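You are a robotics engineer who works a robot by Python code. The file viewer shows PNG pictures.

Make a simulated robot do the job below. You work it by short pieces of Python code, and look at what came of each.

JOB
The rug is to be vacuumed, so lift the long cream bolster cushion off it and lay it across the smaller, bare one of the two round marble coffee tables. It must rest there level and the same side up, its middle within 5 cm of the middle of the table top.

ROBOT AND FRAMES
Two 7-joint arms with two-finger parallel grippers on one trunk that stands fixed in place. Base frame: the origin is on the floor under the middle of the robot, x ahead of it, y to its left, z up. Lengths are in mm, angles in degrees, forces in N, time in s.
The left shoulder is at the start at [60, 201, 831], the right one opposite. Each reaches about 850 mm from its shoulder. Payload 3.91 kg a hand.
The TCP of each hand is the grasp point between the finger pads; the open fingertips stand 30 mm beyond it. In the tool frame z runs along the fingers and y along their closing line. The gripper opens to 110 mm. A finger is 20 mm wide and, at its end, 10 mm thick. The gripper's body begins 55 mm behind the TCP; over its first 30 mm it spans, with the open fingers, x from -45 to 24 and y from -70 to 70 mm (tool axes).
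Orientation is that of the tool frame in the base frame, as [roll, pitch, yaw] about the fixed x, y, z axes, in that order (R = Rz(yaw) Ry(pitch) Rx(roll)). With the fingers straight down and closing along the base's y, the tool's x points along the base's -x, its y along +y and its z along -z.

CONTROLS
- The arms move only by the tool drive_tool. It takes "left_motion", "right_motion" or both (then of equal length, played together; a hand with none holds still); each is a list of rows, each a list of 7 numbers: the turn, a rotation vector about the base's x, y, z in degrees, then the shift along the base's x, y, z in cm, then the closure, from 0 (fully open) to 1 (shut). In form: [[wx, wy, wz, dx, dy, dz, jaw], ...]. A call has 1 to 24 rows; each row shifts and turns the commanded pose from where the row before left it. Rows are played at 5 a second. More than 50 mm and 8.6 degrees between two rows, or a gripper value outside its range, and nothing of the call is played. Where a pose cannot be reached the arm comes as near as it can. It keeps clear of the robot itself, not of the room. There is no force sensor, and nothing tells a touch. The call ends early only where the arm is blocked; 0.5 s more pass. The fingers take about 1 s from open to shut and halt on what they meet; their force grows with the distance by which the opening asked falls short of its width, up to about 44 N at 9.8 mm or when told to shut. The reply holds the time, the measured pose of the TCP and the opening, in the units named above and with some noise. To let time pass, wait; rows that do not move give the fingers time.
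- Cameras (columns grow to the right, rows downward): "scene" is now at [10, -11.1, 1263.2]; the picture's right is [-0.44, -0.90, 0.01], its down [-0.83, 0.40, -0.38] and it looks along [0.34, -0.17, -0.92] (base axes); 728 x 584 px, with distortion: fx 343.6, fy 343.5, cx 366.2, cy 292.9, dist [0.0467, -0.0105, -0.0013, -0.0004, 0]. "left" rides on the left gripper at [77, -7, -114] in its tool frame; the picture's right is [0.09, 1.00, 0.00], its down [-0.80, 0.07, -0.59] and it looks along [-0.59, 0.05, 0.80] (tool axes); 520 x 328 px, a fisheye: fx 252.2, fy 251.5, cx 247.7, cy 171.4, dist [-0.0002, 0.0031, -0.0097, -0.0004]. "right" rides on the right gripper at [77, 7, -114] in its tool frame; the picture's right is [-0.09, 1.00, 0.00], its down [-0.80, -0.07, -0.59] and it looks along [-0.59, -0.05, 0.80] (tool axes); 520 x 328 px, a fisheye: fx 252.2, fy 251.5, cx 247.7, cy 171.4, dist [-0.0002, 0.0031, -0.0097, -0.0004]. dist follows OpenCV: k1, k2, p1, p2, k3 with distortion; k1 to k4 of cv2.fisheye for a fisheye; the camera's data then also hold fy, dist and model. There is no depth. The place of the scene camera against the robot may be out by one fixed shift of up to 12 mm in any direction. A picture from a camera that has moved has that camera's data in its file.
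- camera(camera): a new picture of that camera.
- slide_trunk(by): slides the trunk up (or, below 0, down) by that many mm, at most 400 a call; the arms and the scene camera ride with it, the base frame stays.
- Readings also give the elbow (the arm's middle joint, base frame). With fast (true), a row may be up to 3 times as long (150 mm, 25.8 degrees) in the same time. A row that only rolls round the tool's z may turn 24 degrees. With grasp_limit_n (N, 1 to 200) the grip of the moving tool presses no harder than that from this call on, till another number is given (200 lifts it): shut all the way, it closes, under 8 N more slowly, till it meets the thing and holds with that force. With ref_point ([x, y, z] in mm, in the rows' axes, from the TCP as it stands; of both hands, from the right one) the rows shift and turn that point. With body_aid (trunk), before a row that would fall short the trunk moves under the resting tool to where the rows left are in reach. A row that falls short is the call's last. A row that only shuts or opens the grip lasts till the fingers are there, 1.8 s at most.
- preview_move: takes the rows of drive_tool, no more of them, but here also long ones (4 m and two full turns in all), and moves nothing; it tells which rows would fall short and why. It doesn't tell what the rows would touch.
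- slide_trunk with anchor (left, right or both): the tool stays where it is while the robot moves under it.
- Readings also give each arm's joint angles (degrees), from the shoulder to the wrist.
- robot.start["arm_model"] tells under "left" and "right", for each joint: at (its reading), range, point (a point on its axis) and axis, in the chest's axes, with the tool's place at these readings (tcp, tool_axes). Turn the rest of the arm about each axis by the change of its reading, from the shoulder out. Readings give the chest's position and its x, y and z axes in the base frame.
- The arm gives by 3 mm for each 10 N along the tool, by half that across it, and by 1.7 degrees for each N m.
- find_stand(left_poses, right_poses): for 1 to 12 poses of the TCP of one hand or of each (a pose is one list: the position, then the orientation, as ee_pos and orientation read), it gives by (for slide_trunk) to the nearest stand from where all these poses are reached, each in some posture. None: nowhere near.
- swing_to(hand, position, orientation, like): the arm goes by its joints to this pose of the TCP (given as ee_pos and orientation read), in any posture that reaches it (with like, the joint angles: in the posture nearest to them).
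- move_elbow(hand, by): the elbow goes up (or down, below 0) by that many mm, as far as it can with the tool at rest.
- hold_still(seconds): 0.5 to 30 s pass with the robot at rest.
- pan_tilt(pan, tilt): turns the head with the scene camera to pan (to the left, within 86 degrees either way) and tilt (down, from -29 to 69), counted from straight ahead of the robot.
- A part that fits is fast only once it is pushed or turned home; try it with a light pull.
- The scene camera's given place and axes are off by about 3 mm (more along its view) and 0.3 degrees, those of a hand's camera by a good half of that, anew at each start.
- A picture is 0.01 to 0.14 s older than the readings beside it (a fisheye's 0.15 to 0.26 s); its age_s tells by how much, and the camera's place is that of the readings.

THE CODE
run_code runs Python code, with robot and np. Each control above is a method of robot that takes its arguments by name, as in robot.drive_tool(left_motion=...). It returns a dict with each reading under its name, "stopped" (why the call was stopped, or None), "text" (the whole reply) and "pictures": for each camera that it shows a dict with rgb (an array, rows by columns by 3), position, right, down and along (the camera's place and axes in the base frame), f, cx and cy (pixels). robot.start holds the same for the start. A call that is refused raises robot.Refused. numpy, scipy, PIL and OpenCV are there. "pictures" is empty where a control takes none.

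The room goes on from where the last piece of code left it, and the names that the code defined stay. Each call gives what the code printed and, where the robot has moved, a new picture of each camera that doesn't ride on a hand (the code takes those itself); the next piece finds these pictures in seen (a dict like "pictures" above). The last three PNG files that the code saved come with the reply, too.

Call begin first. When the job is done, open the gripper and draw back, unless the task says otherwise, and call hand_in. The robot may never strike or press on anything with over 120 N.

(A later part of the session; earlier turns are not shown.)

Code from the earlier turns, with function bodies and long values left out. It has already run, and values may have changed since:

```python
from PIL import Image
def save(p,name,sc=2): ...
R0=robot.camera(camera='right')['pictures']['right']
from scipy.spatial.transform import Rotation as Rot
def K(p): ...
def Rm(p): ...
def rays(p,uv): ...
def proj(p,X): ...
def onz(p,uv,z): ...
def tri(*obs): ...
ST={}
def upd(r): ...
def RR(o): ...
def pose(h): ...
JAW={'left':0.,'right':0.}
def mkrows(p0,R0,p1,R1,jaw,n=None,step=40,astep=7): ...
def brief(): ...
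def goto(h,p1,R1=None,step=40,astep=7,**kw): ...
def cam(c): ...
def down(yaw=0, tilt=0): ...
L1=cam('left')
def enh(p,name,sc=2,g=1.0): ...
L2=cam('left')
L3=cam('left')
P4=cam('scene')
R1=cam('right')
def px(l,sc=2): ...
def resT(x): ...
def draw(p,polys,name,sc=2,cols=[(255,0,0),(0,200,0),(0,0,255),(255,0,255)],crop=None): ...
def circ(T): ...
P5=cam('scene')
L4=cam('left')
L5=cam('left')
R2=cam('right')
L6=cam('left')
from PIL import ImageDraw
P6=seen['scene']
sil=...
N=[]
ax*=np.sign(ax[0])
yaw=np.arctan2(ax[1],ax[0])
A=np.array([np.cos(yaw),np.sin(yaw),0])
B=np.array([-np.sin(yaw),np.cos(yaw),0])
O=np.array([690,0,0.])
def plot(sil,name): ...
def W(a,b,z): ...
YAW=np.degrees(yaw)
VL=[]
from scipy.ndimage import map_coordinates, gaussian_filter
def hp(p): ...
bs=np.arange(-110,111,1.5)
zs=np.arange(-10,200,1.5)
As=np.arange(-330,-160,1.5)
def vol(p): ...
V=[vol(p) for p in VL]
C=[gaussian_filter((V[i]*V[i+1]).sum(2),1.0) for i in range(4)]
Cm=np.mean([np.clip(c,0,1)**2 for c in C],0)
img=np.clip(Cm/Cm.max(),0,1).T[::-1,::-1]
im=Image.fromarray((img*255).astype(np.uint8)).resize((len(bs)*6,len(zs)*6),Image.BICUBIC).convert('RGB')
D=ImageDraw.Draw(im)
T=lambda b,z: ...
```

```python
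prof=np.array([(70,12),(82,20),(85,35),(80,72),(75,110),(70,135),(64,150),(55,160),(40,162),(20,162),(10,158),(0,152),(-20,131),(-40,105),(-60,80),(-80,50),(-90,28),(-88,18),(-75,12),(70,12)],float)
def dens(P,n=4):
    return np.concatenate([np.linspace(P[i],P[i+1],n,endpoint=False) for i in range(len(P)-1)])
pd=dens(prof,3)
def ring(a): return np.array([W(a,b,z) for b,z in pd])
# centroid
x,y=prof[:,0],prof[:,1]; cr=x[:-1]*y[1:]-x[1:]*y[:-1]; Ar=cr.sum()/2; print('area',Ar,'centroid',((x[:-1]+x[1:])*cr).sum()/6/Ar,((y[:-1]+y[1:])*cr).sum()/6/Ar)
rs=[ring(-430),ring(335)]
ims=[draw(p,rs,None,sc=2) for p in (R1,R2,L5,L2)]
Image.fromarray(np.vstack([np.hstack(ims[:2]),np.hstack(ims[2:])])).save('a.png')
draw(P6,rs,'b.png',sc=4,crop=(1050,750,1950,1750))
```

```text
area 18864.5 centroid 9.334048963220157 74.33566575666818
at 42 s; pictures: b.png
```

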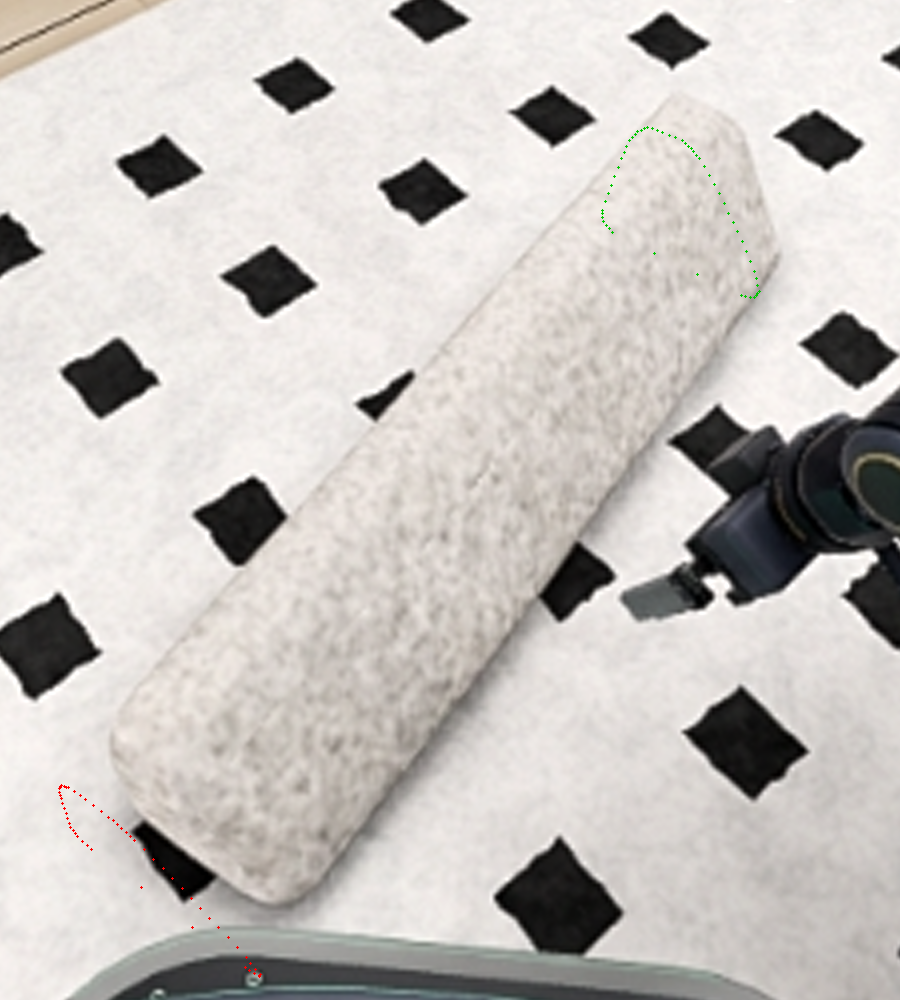

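View /workdir/runs/start0/a.png

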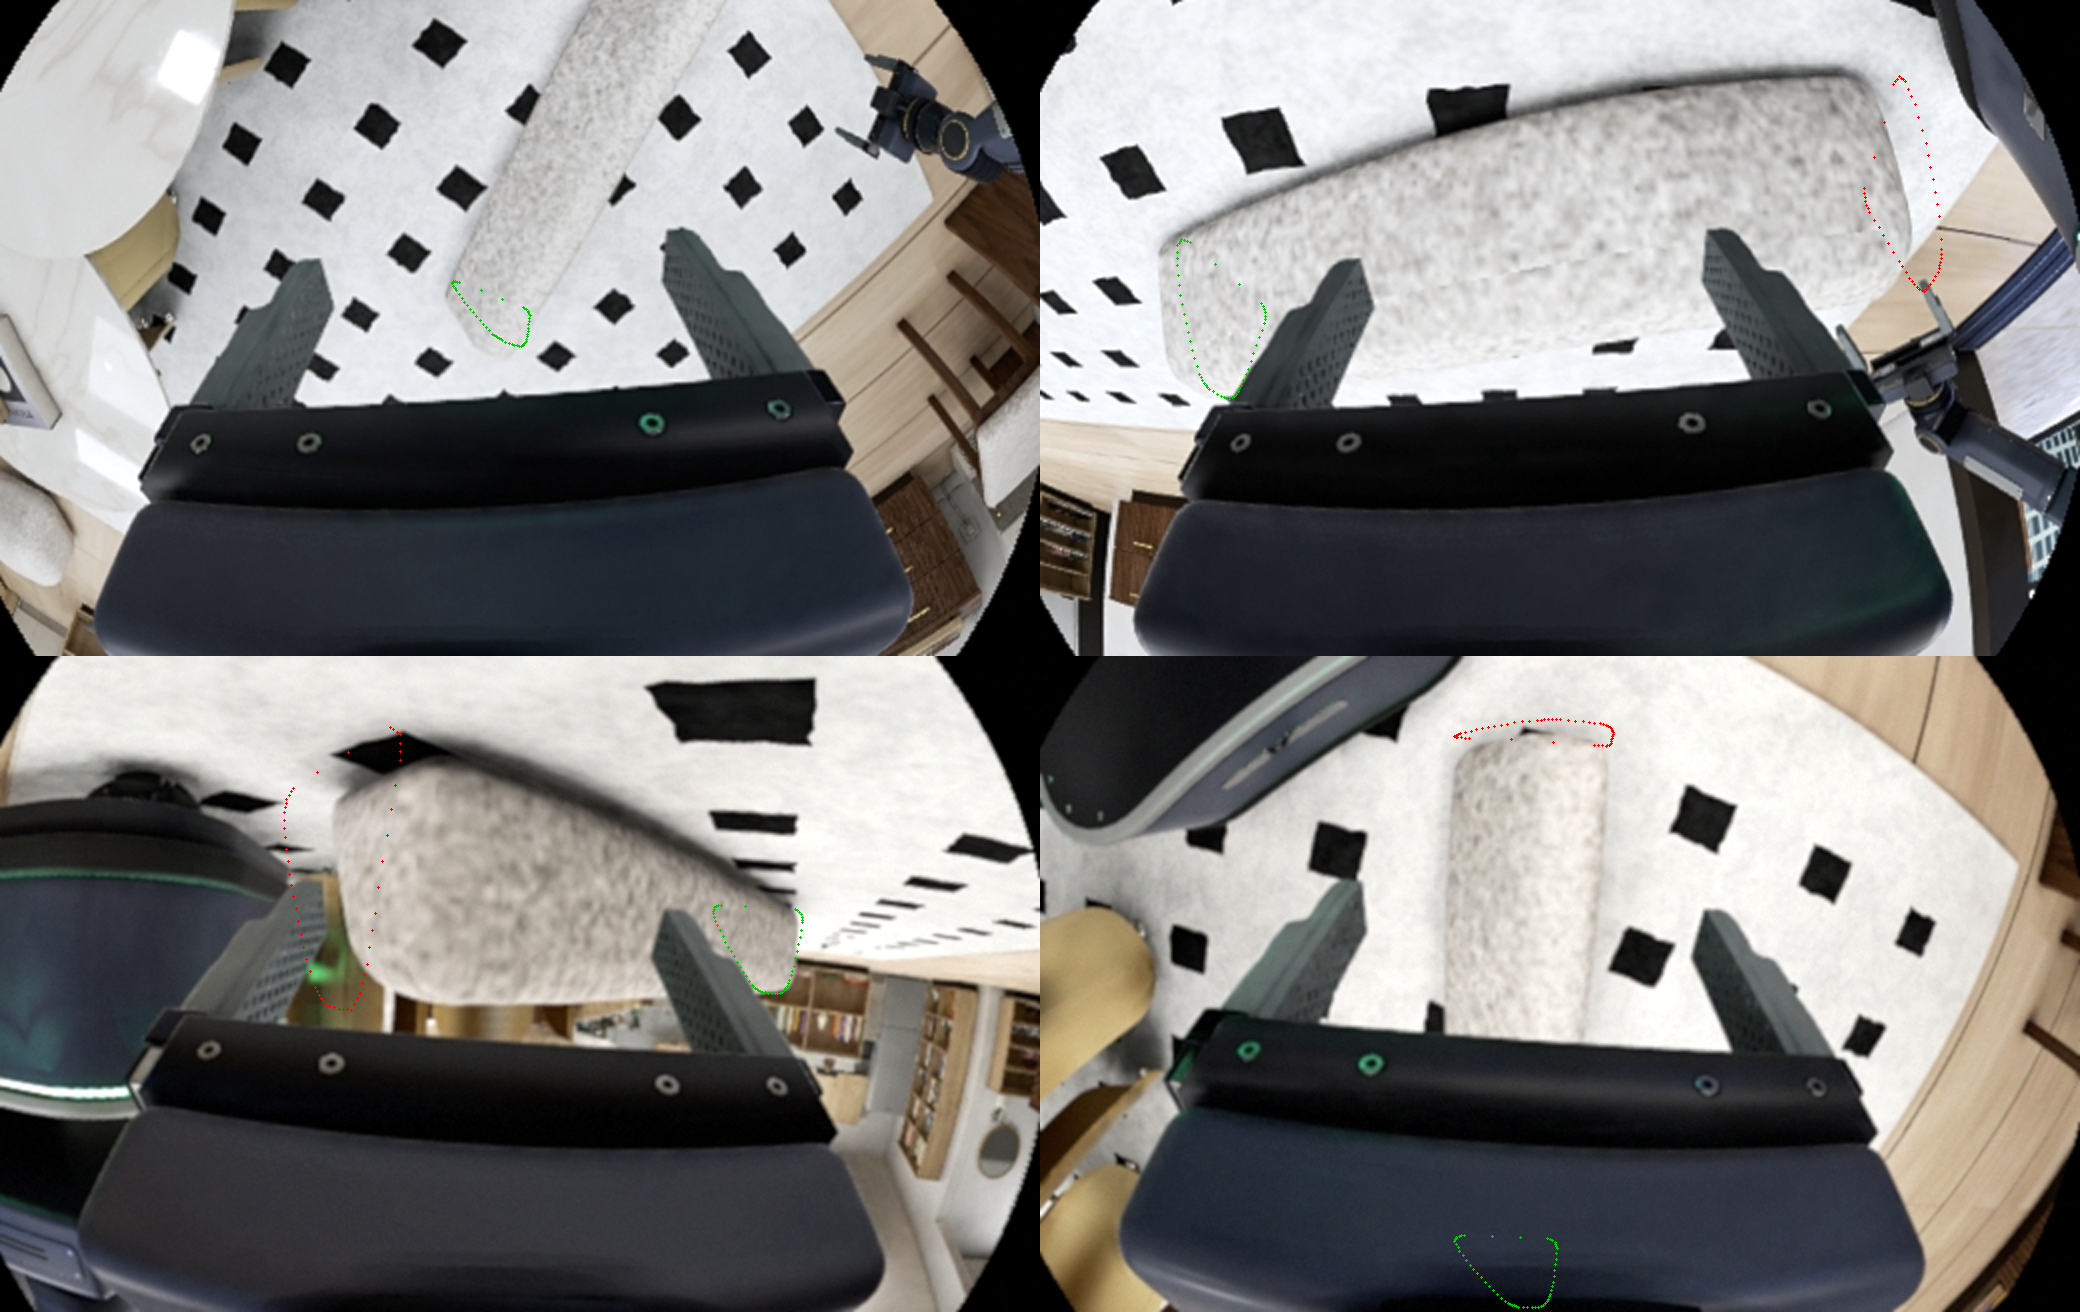

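```python
cen=np.array([9,74.])
def ringk(a,off):
    # shrink the profile by about off mm
    d=pd-cen; n=np.linalg.norm(d,axis=1)[:,None]; q=cen+d*(1-off/n)
    return np.array([W(a,b,z) for b,z in q])
rs=[np.vstack([ringk(s*365,2) for s in(-1,1)]),np.vstack([ringk(s*392,10) for s in(-1,1)]),np.vstack([ringk(s*410,35) for s in(-1,1)])]
ims=[draw(R1,rs,None,sc=5,crop=(1000,550,1500,1000)),draw(R2,rs,None,sc=4,crop=(150,400,650,850)),draw(R2,rs,None,sc=3,crop=(1000,50,1500,500)),
draw(L5,rs,None,sc=3,crop=(400,100,900,550)),draw(L2,rs,None,sc=5,crop=(980,100,1480,550)),draw(P4,rs,None,sc=5,crop=(500,1700,1000,2150))]
Image.fromarray(np.vstack([np.hstack(ims[:3]),np.hstack(ims[3:])])).save('a.png')
draw(P6,rs,'b.png',sc=4,crop=(1050,750,1950,1750))
```

```text
at 42 s; pictures: a.png, b.png
```

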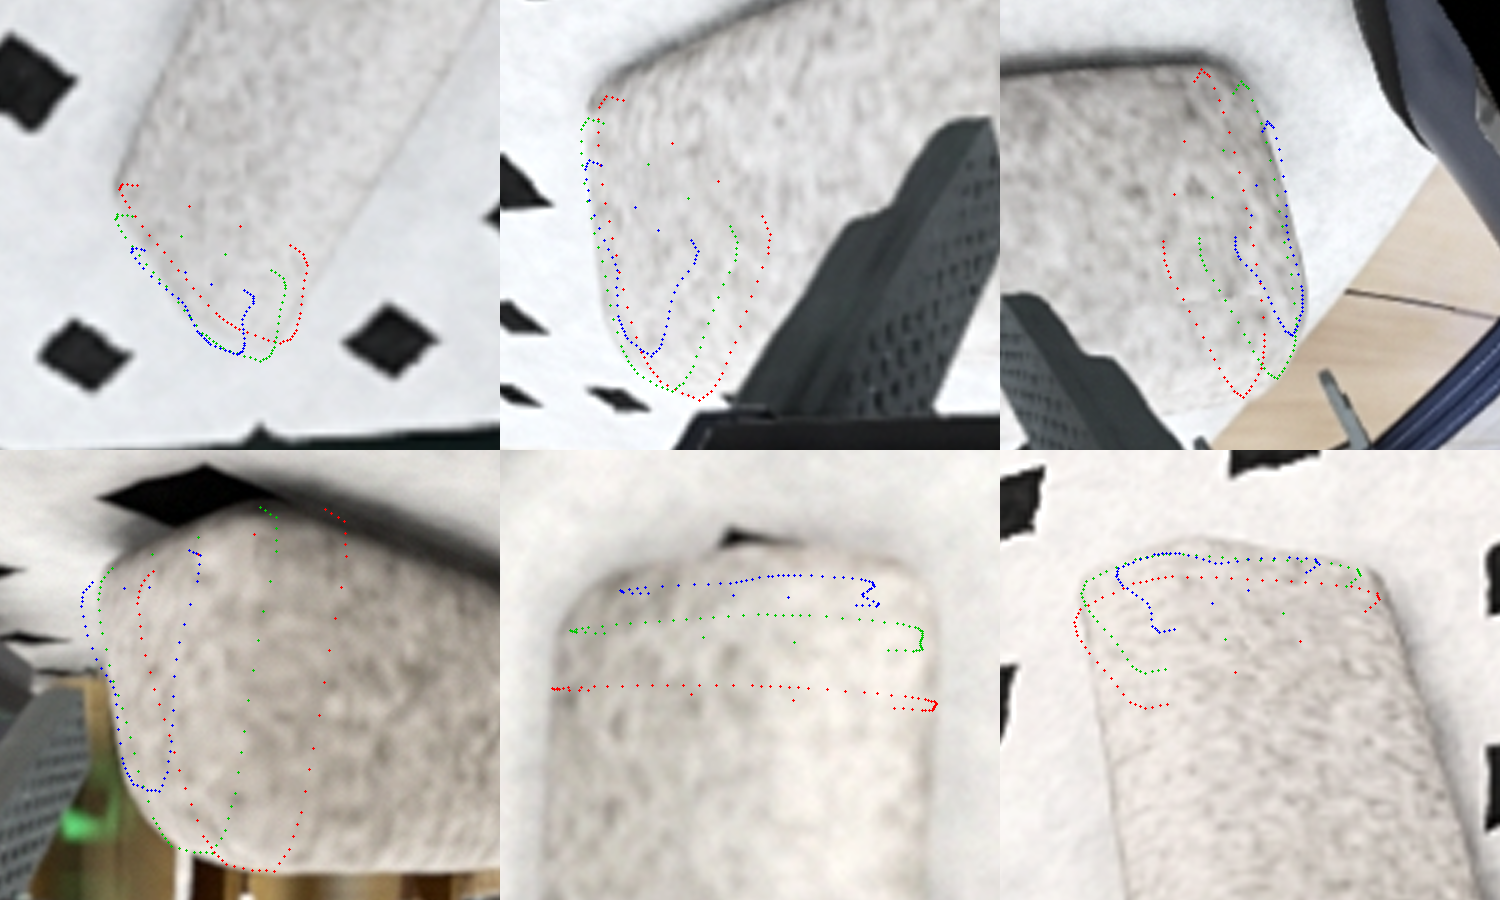

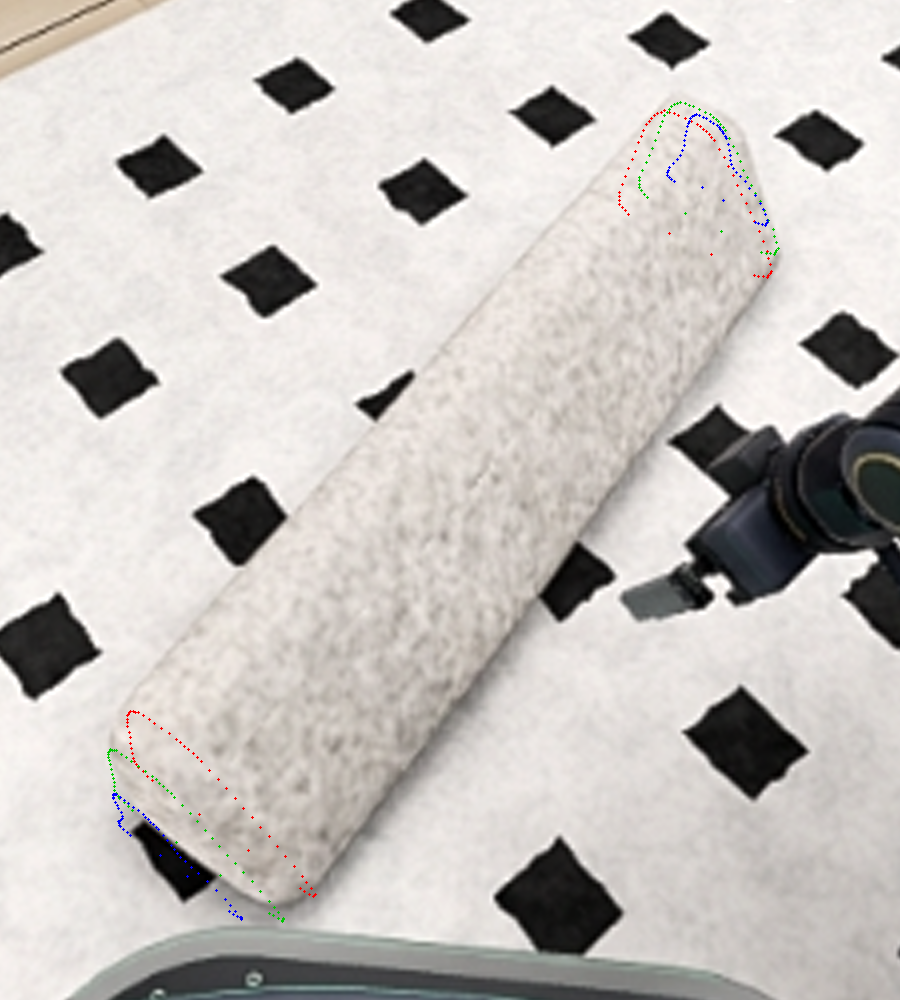

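```python
def gripR(yawdeg,tilt,roll=14):
    # roll>0: the wrist leans to +b; tilt>0: the fingers point toward +a
    return Rot.from_euler('z',yawdeg,degrees=True)*Rot.from_euler('x',-roll,degrees=True)*Rot.from_euler('y',-tilt,degrees=True)*RR([180,0,180])
m=gripR(YAW,28).as_matrix(); print(np.round([m[:,2]@A,m[:,2]@B,m[2,2]],2).tolist())
goto('right',[440,-200,520],down(0,0))
r=upd(robot.slide_trunk(by=-25)); 
for t in (15,20,25,30):
    print(t,robot.preview_move(left_motion=mkrows(*pose('left'),W(-5,34,144),gripR(YAW,t),0,n=6))['text'])
VM=[]
for b in (-40,10,60,110,160,210):
    goto('left',W(-70,b,270),down(YAW,10)); robot.hold_still(seconds=0.5); VM.append(cam('left')); print(ST['left_ee_pos'],ST['stopped'])
def sweep(views,a0,a1,name):
    global As
    As=np.arange(a0,a1,1.5)
    V=[vol(p) for p in views]
    C=[gaussian_filter((V[i]*V[i+1]).sum(2),1.0) for i in range(len(V)-1)]
    Cm=np.mean([np.clip(c,0,1)**2 for c in C],0)
    img=np.clip(Cm/0.45,0,1).T[::-1,::-1]
    im=Image.fromarray((img*255).astype(np.uint8)).resize((len(bs)*6,len(zs)*6),Image.BICUBIC).convert('RGB'); D=ImageDraw.Draw(im)
    for g in range(-100,101,20): D.line([T(g,-10),T(g,200)],fill=(60,60,120)); D.text(T(g,-2),str(g),fill='yellow')
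    for g in range(0,200,20): D.line([T(110,g),T(-110,g)],fill=(60,60,120)); D.text(T(109,g),str(g),fill='yellow')
    D.line([T(*q) for q in prof],fill='red')
    im.save(name); return Cm
Cm=sweep(VM,-130,20,'a.png'); brief()
```

```text
[0.47, -0.21, -0.86]
15 left hand would fall short: row 6 (row 6: joint 4 at its end (1 is at the shoulder); short by 21.0 mm and 2.0 degrees; no clear posture reaches the last pose from here; it does with the tool turned by [8.0, -27.0, 10.0] degrees about the base axes; with body_aid the robot looks for a place from which the rows are in reach)
20 left hand would fall short: row 6 (row 6: joint 4 at its end (1 is at the shoulder); short by 5.0 mm and 0.0 degrees; no clear posture reaches the last pose from here; it does with the tool turned by [8.0, -26.0, 12.0] degrees about the base axes; with body_aid the robot looks for a place from which the rows are in reach)
25 every row is in reach
30 every row is in reach
[609.0, 0.4, 270.0] None
[635.5, 45.4, 269.9] None
[656.2, 83.9, 268.7] None
[684.4, 130.9, 270.5] None
[709.6, 175.3, 272.2] None
[730.7, 216.3, 270.0] None
left [730.7, 216.3, 270.0] [179.6, 10.7, 150.1] w 109.9 q [5.3, 96.3, 4.8, 2.1, -20.4, 71.7, -32.9] elb [394.3, 221.8, 513.0]
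right [442.0, -198.5, 495.9] [-179.8, -0.2, -180.0] w 109.9 q [4.8, 24.7, 13.2, 101.9, -28.6, 60.6, 23.2] elb [200.2, -316.9, 843.1]
t 52.6 trunk [0.0, 590.0] stopped None
at 53 s; pictures: scene, a.png
```

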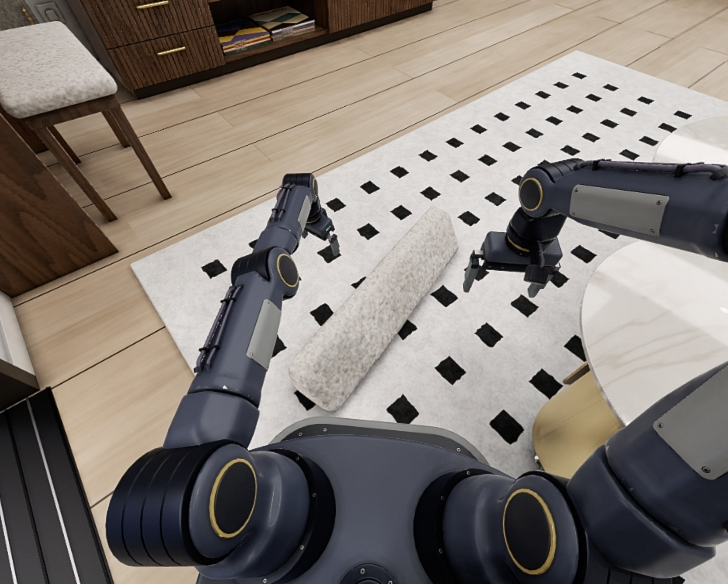

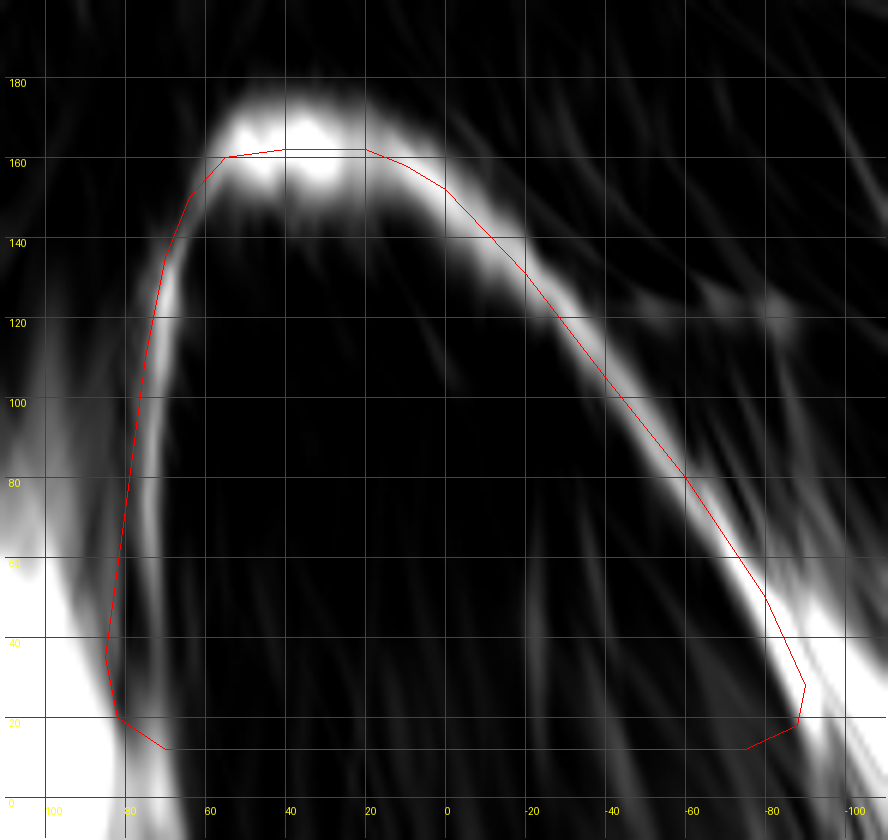

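```python
prof=np.array([(62,11),(71,20),(74,50),(74,80),(72,110),(69,130),(63,148),(55,160),(40,163),(20,162),(10,158),(0,151),(-20,130),(-40,105),(-60,77),(-78,50),(-89,28),(-87,17),(-75,11),(62,11)],float)
pd=dens(prof,3)
x,y=prof[:,0],prof[:,1]; cr=x[:-1]*y[1:]-x[1:]*y[:-1]; Ar=cr.sum()/2; print('centroid',((x[:-1]+x[1:])*cr).sum()/6/Ar,((y[:-1]+y[1:])*cr).sum()/6/Ar)
ro=np.radians(17)
def UV(a,u,v): return W(a,u*np.cos(ro)+v*np.sin(ro),-u*np.sin(ro)+v*np.cos(ro))
G=gripR(YAW,28,17)
goto('left',W(-110,130,290),gripR(YAW,25,10))
goto('left',UV(-8,-9,225),G); goto('left',UV(-8,-9,225),G); brief()
print(robot.preview_move(left_motion=mkrows(*pose('left'),UV(-8,-9,143),G,0,n=6))['text'])
robot.hold_still(seconds=0.5)
Lp=cam('left'); draw(Lp,[ring(a) for a in(-100,0,100)],'a.png')
```

```text
centroid 6.703133381425374 74.52143795201894
left [709.4, 54.4, 217.0] [-160.7, 26.8, 159.0] w 109.9 q [5.6, 92.5, 18.3, 32.4, -13.0, 40.9, -28.3] elb [395.6, 225.8, 529.4]
right [442.0, -198.6, 495.9] [-179.8, -0.2, -180.0] w 109.9 q [4.7, 24.3, 13.4, 101.5, -28.2, 61.5, 23.0] elb [195.6, -319.5, 839.1]
t 57.3 trunk [0.0, 590.0] stopped None
every row is in reach
at 58 s; pictures: scene, a.png
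```

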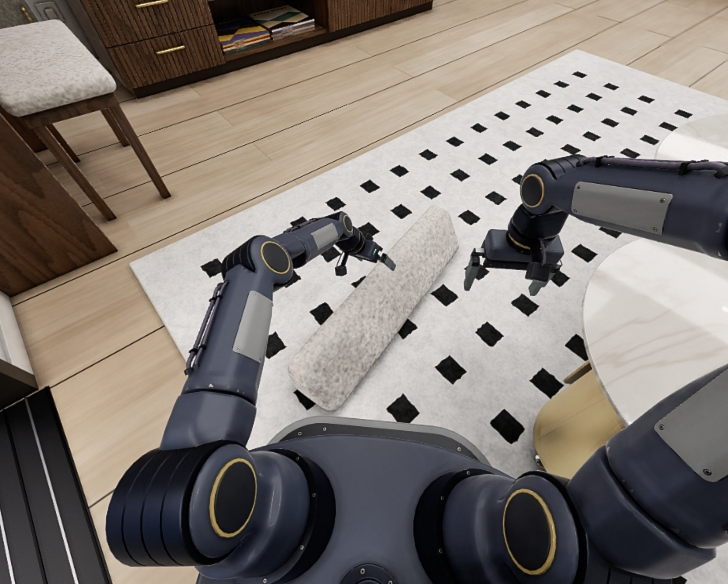

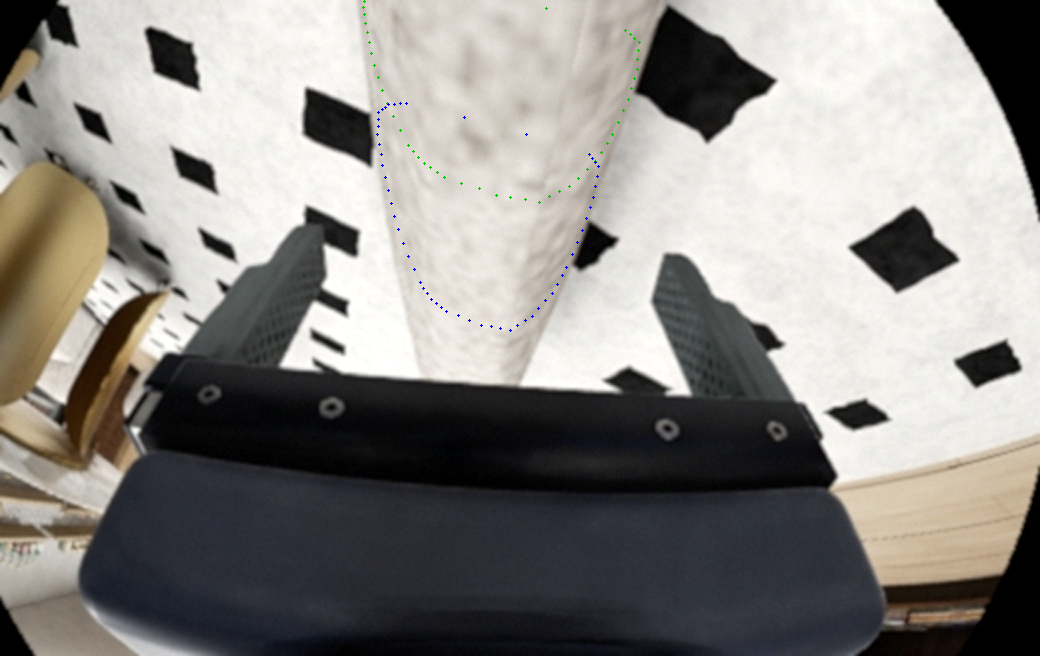

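```python
goto('right',[450,-140,380],down(40,25))
goto('left',UV(-8,-9,175),G,step=20)
goto('left',UV(-8,-9,144),G,step=10); brief()
def touv(p):
    d=np.array(p)-O; b=d@B; z=d[2]; return np.array([d@A,b*np.cos(ro)-z*np.sin(ro),b*np.sin(ro)+z*np.cos(ro)])
print(touv(ST['left_ee_pos']))
robot.hold_still(seconds=0.5)
Lp=cam('left'); draw(Lp,[ring(a) for a in(0,100)],'a.png'); Rp=cam('right'); enh(Rp,'b.png'); Pb=cam('scene')
```

```text
left [701.7, 33.3, 140.2] [-160.8, 26.8, 159.0] w 109.9 q [4.0, 107.2, 19.9, 15.4, -12.0, 42.7, -33.1] elb [380.1, 187.7, 453.9]
right [448.3, -139.7, 380.4] [179.8, 25.2, -140.0] w 109.9 q [11.4, 34.8, 13.3, 119.4, -49.5, 12.3, 2.7] elb [248.7, -331.1, 801.0]
t 61.9 trunk [0.0, 590.0] stopped None
[ -6.4  -7.8 144.2]
at 62 s; pictures: scene, a.png, b.png
```

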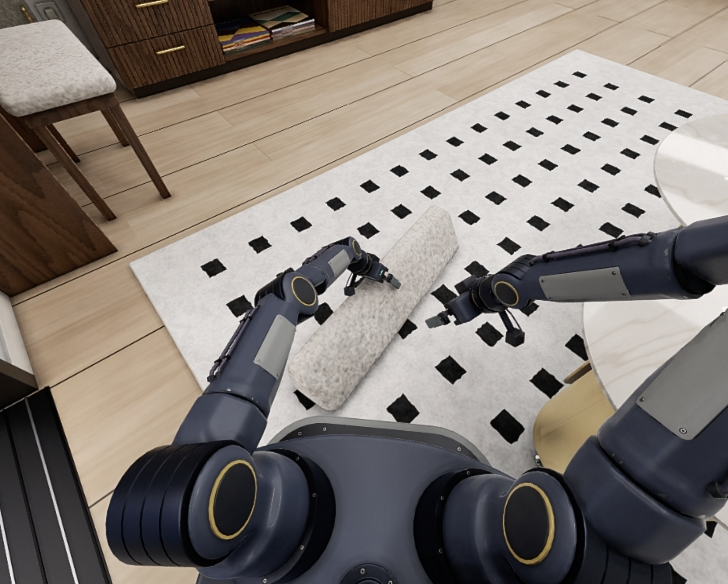

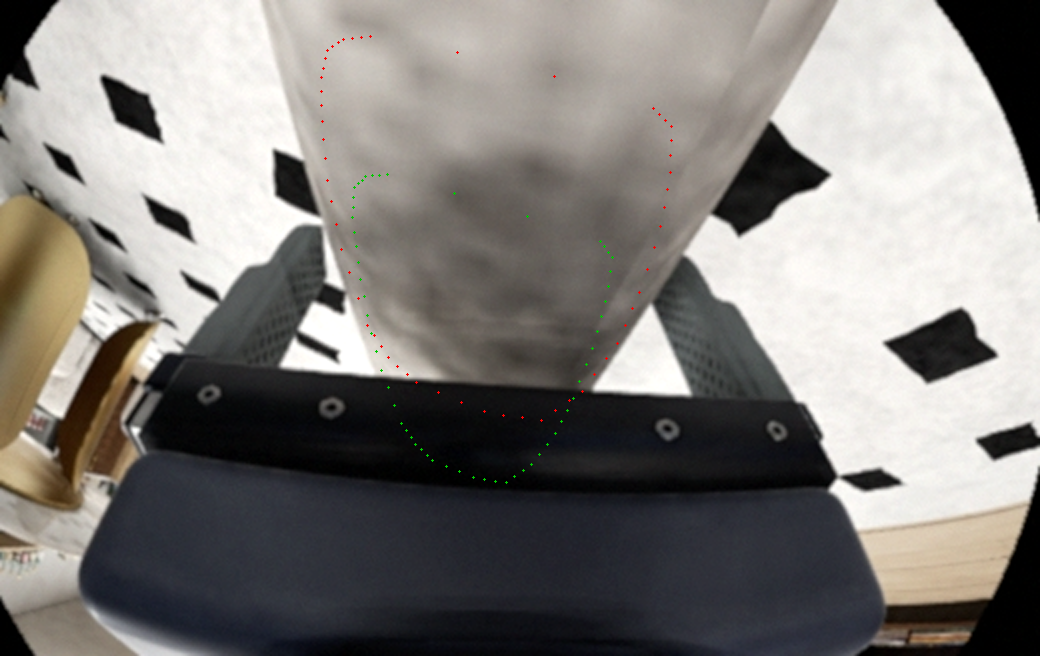

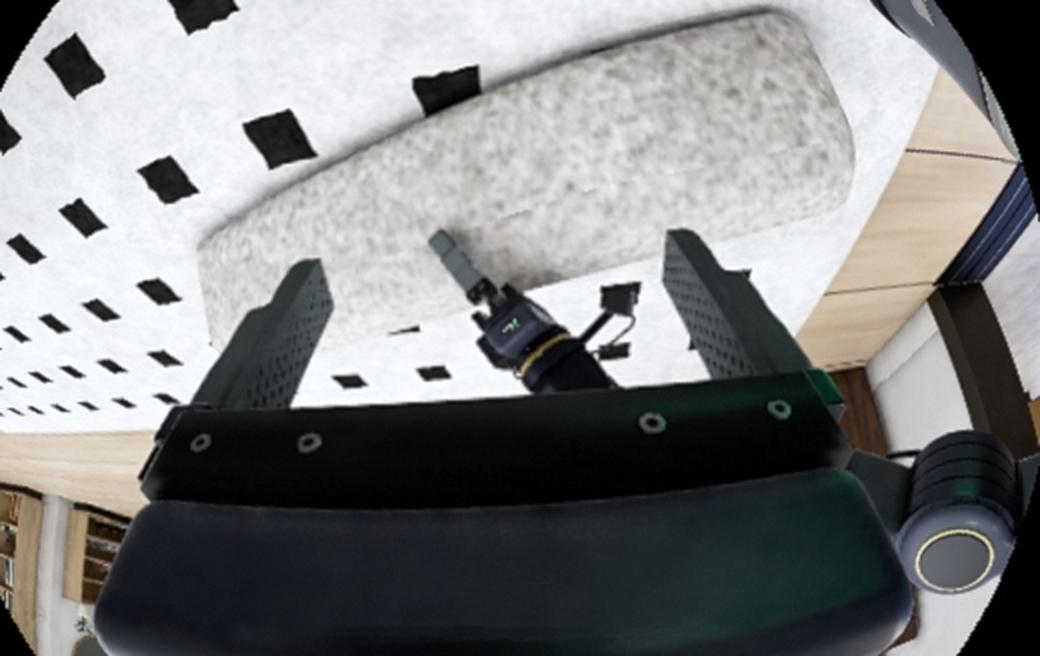

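```python
def jaw(h,v,n=1,**kw):
    JAW[h]=v; r=upd(robot.drive_tool(**{h+'_motion':[[0,0,0,0,0,0,v]]*n},**kw)); return r
jaw('left',1.0,3,grasp_limit_n=15); print(ST['left_grip_width'],touv(ST['left_ee_pos']),ST['left_orientation'])
jaw('left',1.0,4,grasp_limit_n=200); print(ST['left_grip_width'],touv(ST['left_ee_pos']),ST['left_orientation'])
upd(robot.hold_still(seconds=1)); print(ST['left_grip_width'],touv(ST['left_ee_pos']),ST['left_orientation'])
Lg=cam('left'); enh(Lg,'a.png'); Rg=cam('right'); enh(Rg,'b.png')
```

```text
97.8 [ -6.5  -8.3 144.1] [-160.6, 26.9, 159.2]
79.3 [ -5.7  -9.5 147.8] [-159.9, 27.1, 159.8]
78.9 [ -5.7  -9.2 147.8] [-159.9, 27.1, 160.0]
at 67 s; pictures: scene, a.png, b.png
```

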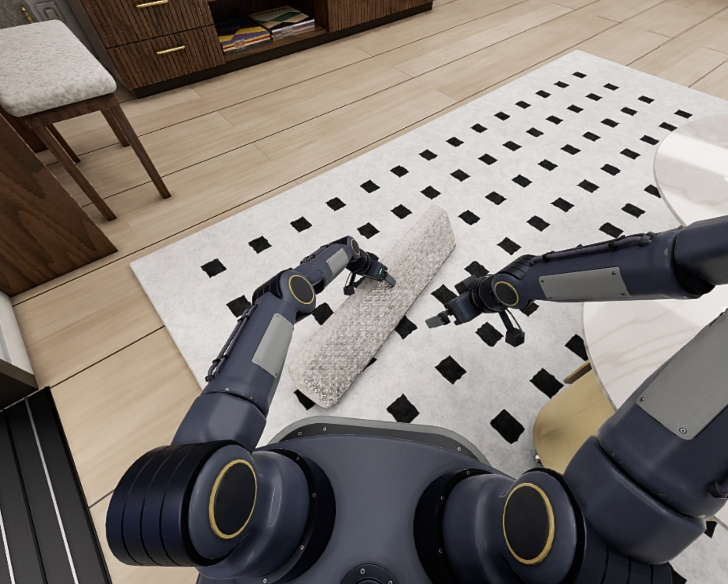

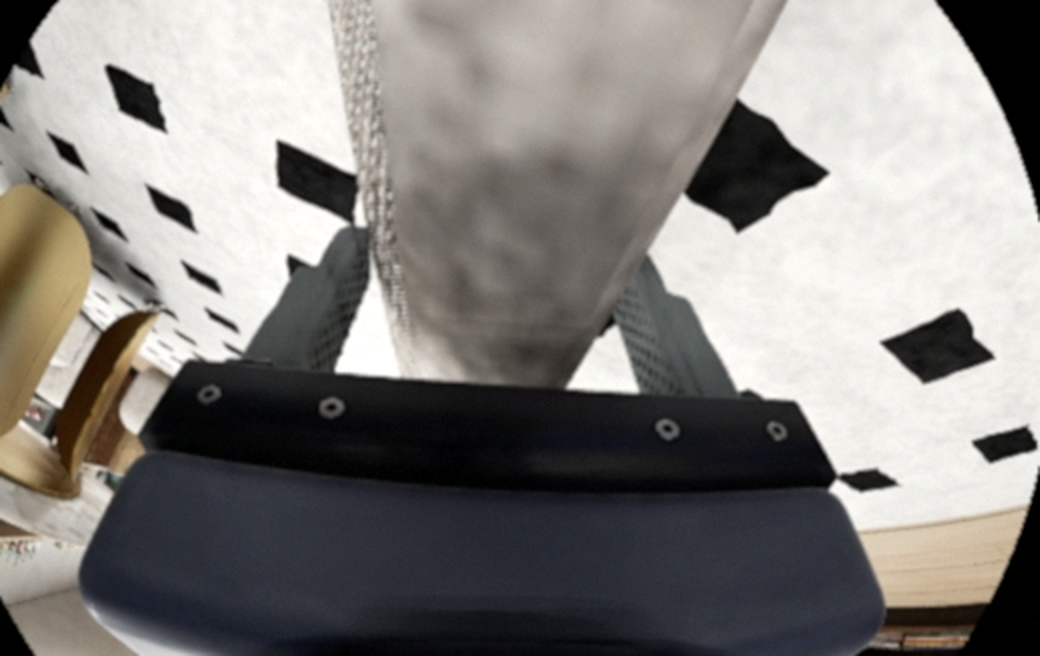

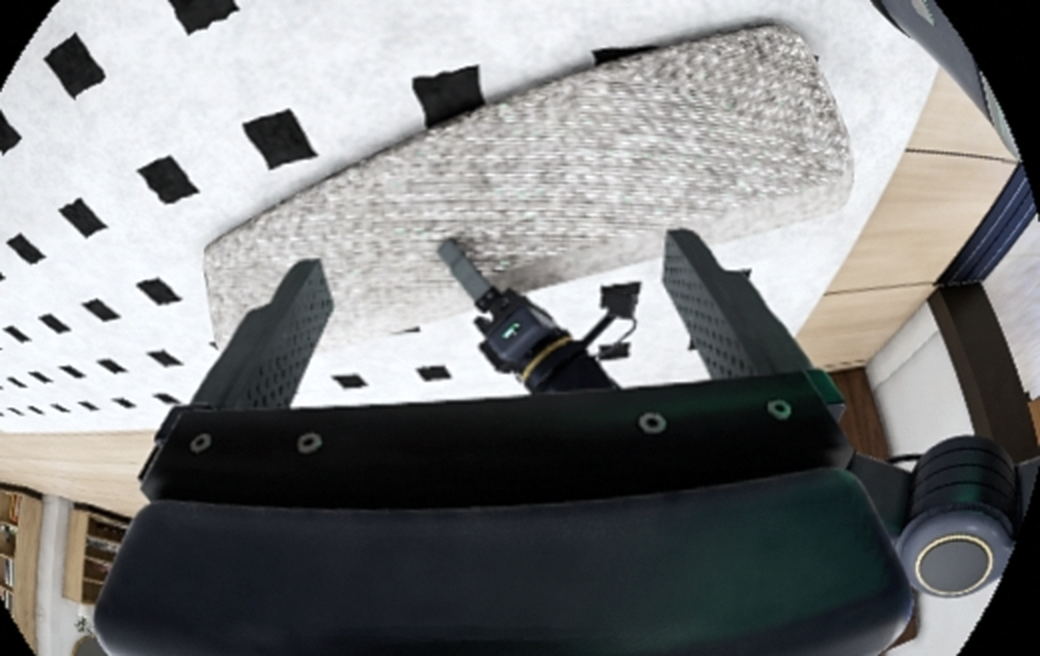

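```python
def rel(h,dp,w=(0,0,0),n=4,**kw):
    rows=[list(map(float,np.r_[np.array(w)/n,np.array(dp)/n/10,JAW[h]]))]*n
    return upd(robot.drive_tool(**{h+'_motion':rows},**kw))
rel('left',[0,0,30],n=6); print(ST['left_grip_width'],ST['left_ee_pos'],ST['left_orientation'])
for i in range(2):
    upd(robot.hold_still(seconds=1)); print(ST['left_grip_width'],ST['left_ee_pos'],ST['left_orientation'])
Lh=cam('left'); enh(Lh,'a.png'); Rh=cam('right'); enh(Rh,'b.png')
```

```text
59.6 [701.3, 31.6, 171.3] [-161.1, 27.2, 159.1]
59.7 [701.3, 31.8, 171.5] [-161.1, 27.2, 159.1]
59.7 [701.3, 31.8, 171.5] [-161.1, 27.2, 159.1]
at 71 s; pictures: scene, a.png, b.png
```

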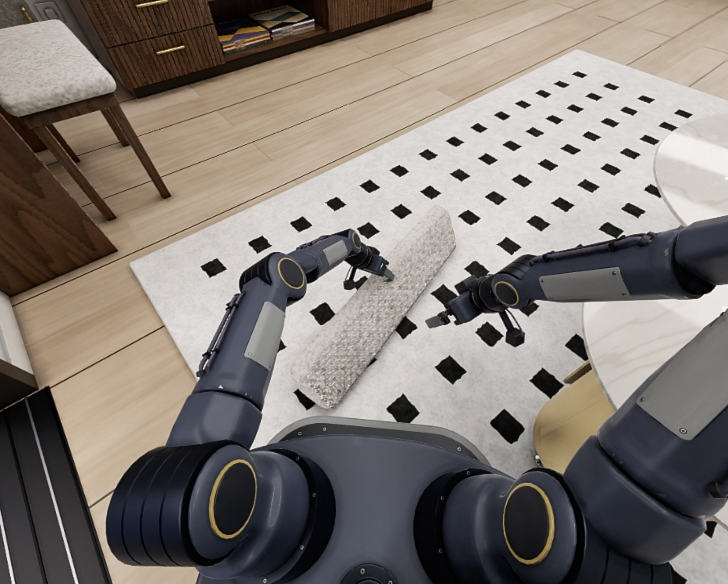

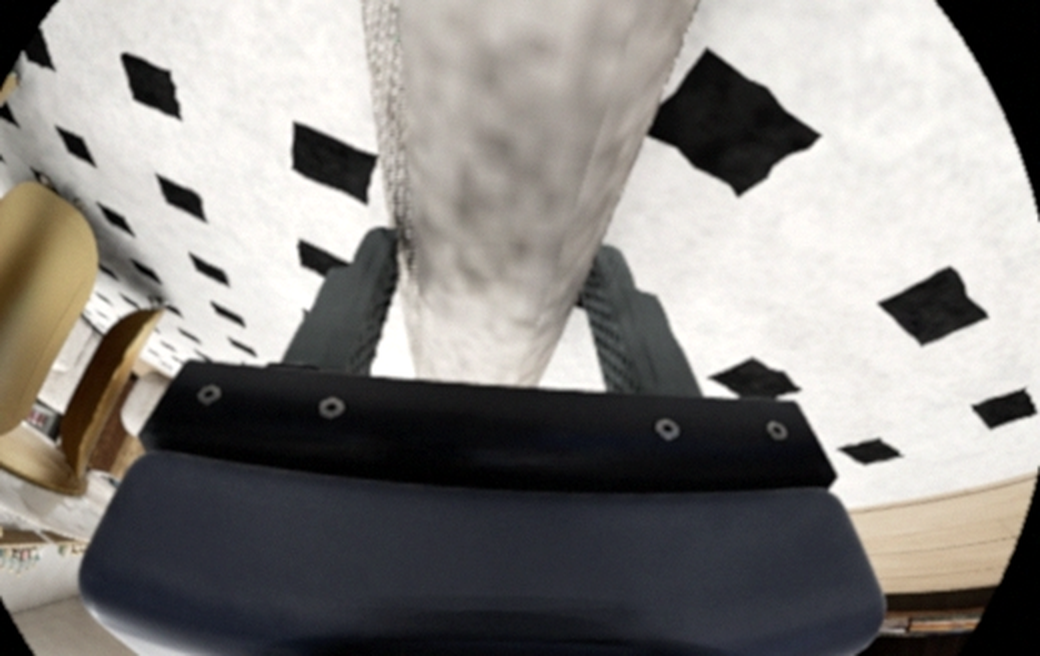

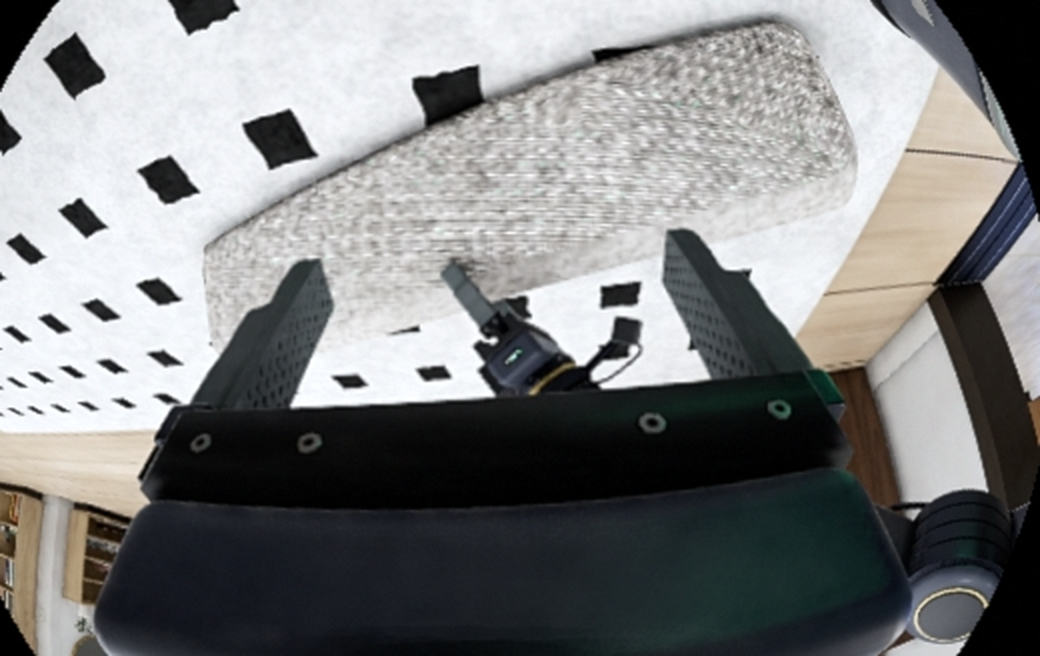

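```python
Pc=cam('scene')
jaw('left',0.0,2); upd(robot.hold_still(seconds=1)); print(ST['left_grip_width'],ST['left_ee_pos'],ST['left_orientation'])
Lo=cam('left'); Ro=cam('right'); Po=cam('scene')
rs=[np.vstack([ring(a) for a in(-365,0,365)])]
ims=[draw(p,rs,None,sc=3,crop=(250,0,1350,600)) for p in (Rp,Rg,Ro)]
Image.fromarray(np.vstack(ims[:2])).save('a.png')
Image.fromarray(np.vstack([ims[2],draw(Lo,[],None,sc=3,crop=(250,0,1350,600))])).save('b.png')
ims=[draw(p,[],None,sc=3,crop=(850,600,1400,1260)) for p in (Pb,Pc,Po)]
Image.fromarray(np.hstack(ims)).resize((1500,600)).save('c.png')
```

```text
109.8 [700.7, 31.6, 170.0] [-160.8, 27.0, 159.1]
at 73 s; pictures: scene, a.png, b.png, c.png
```

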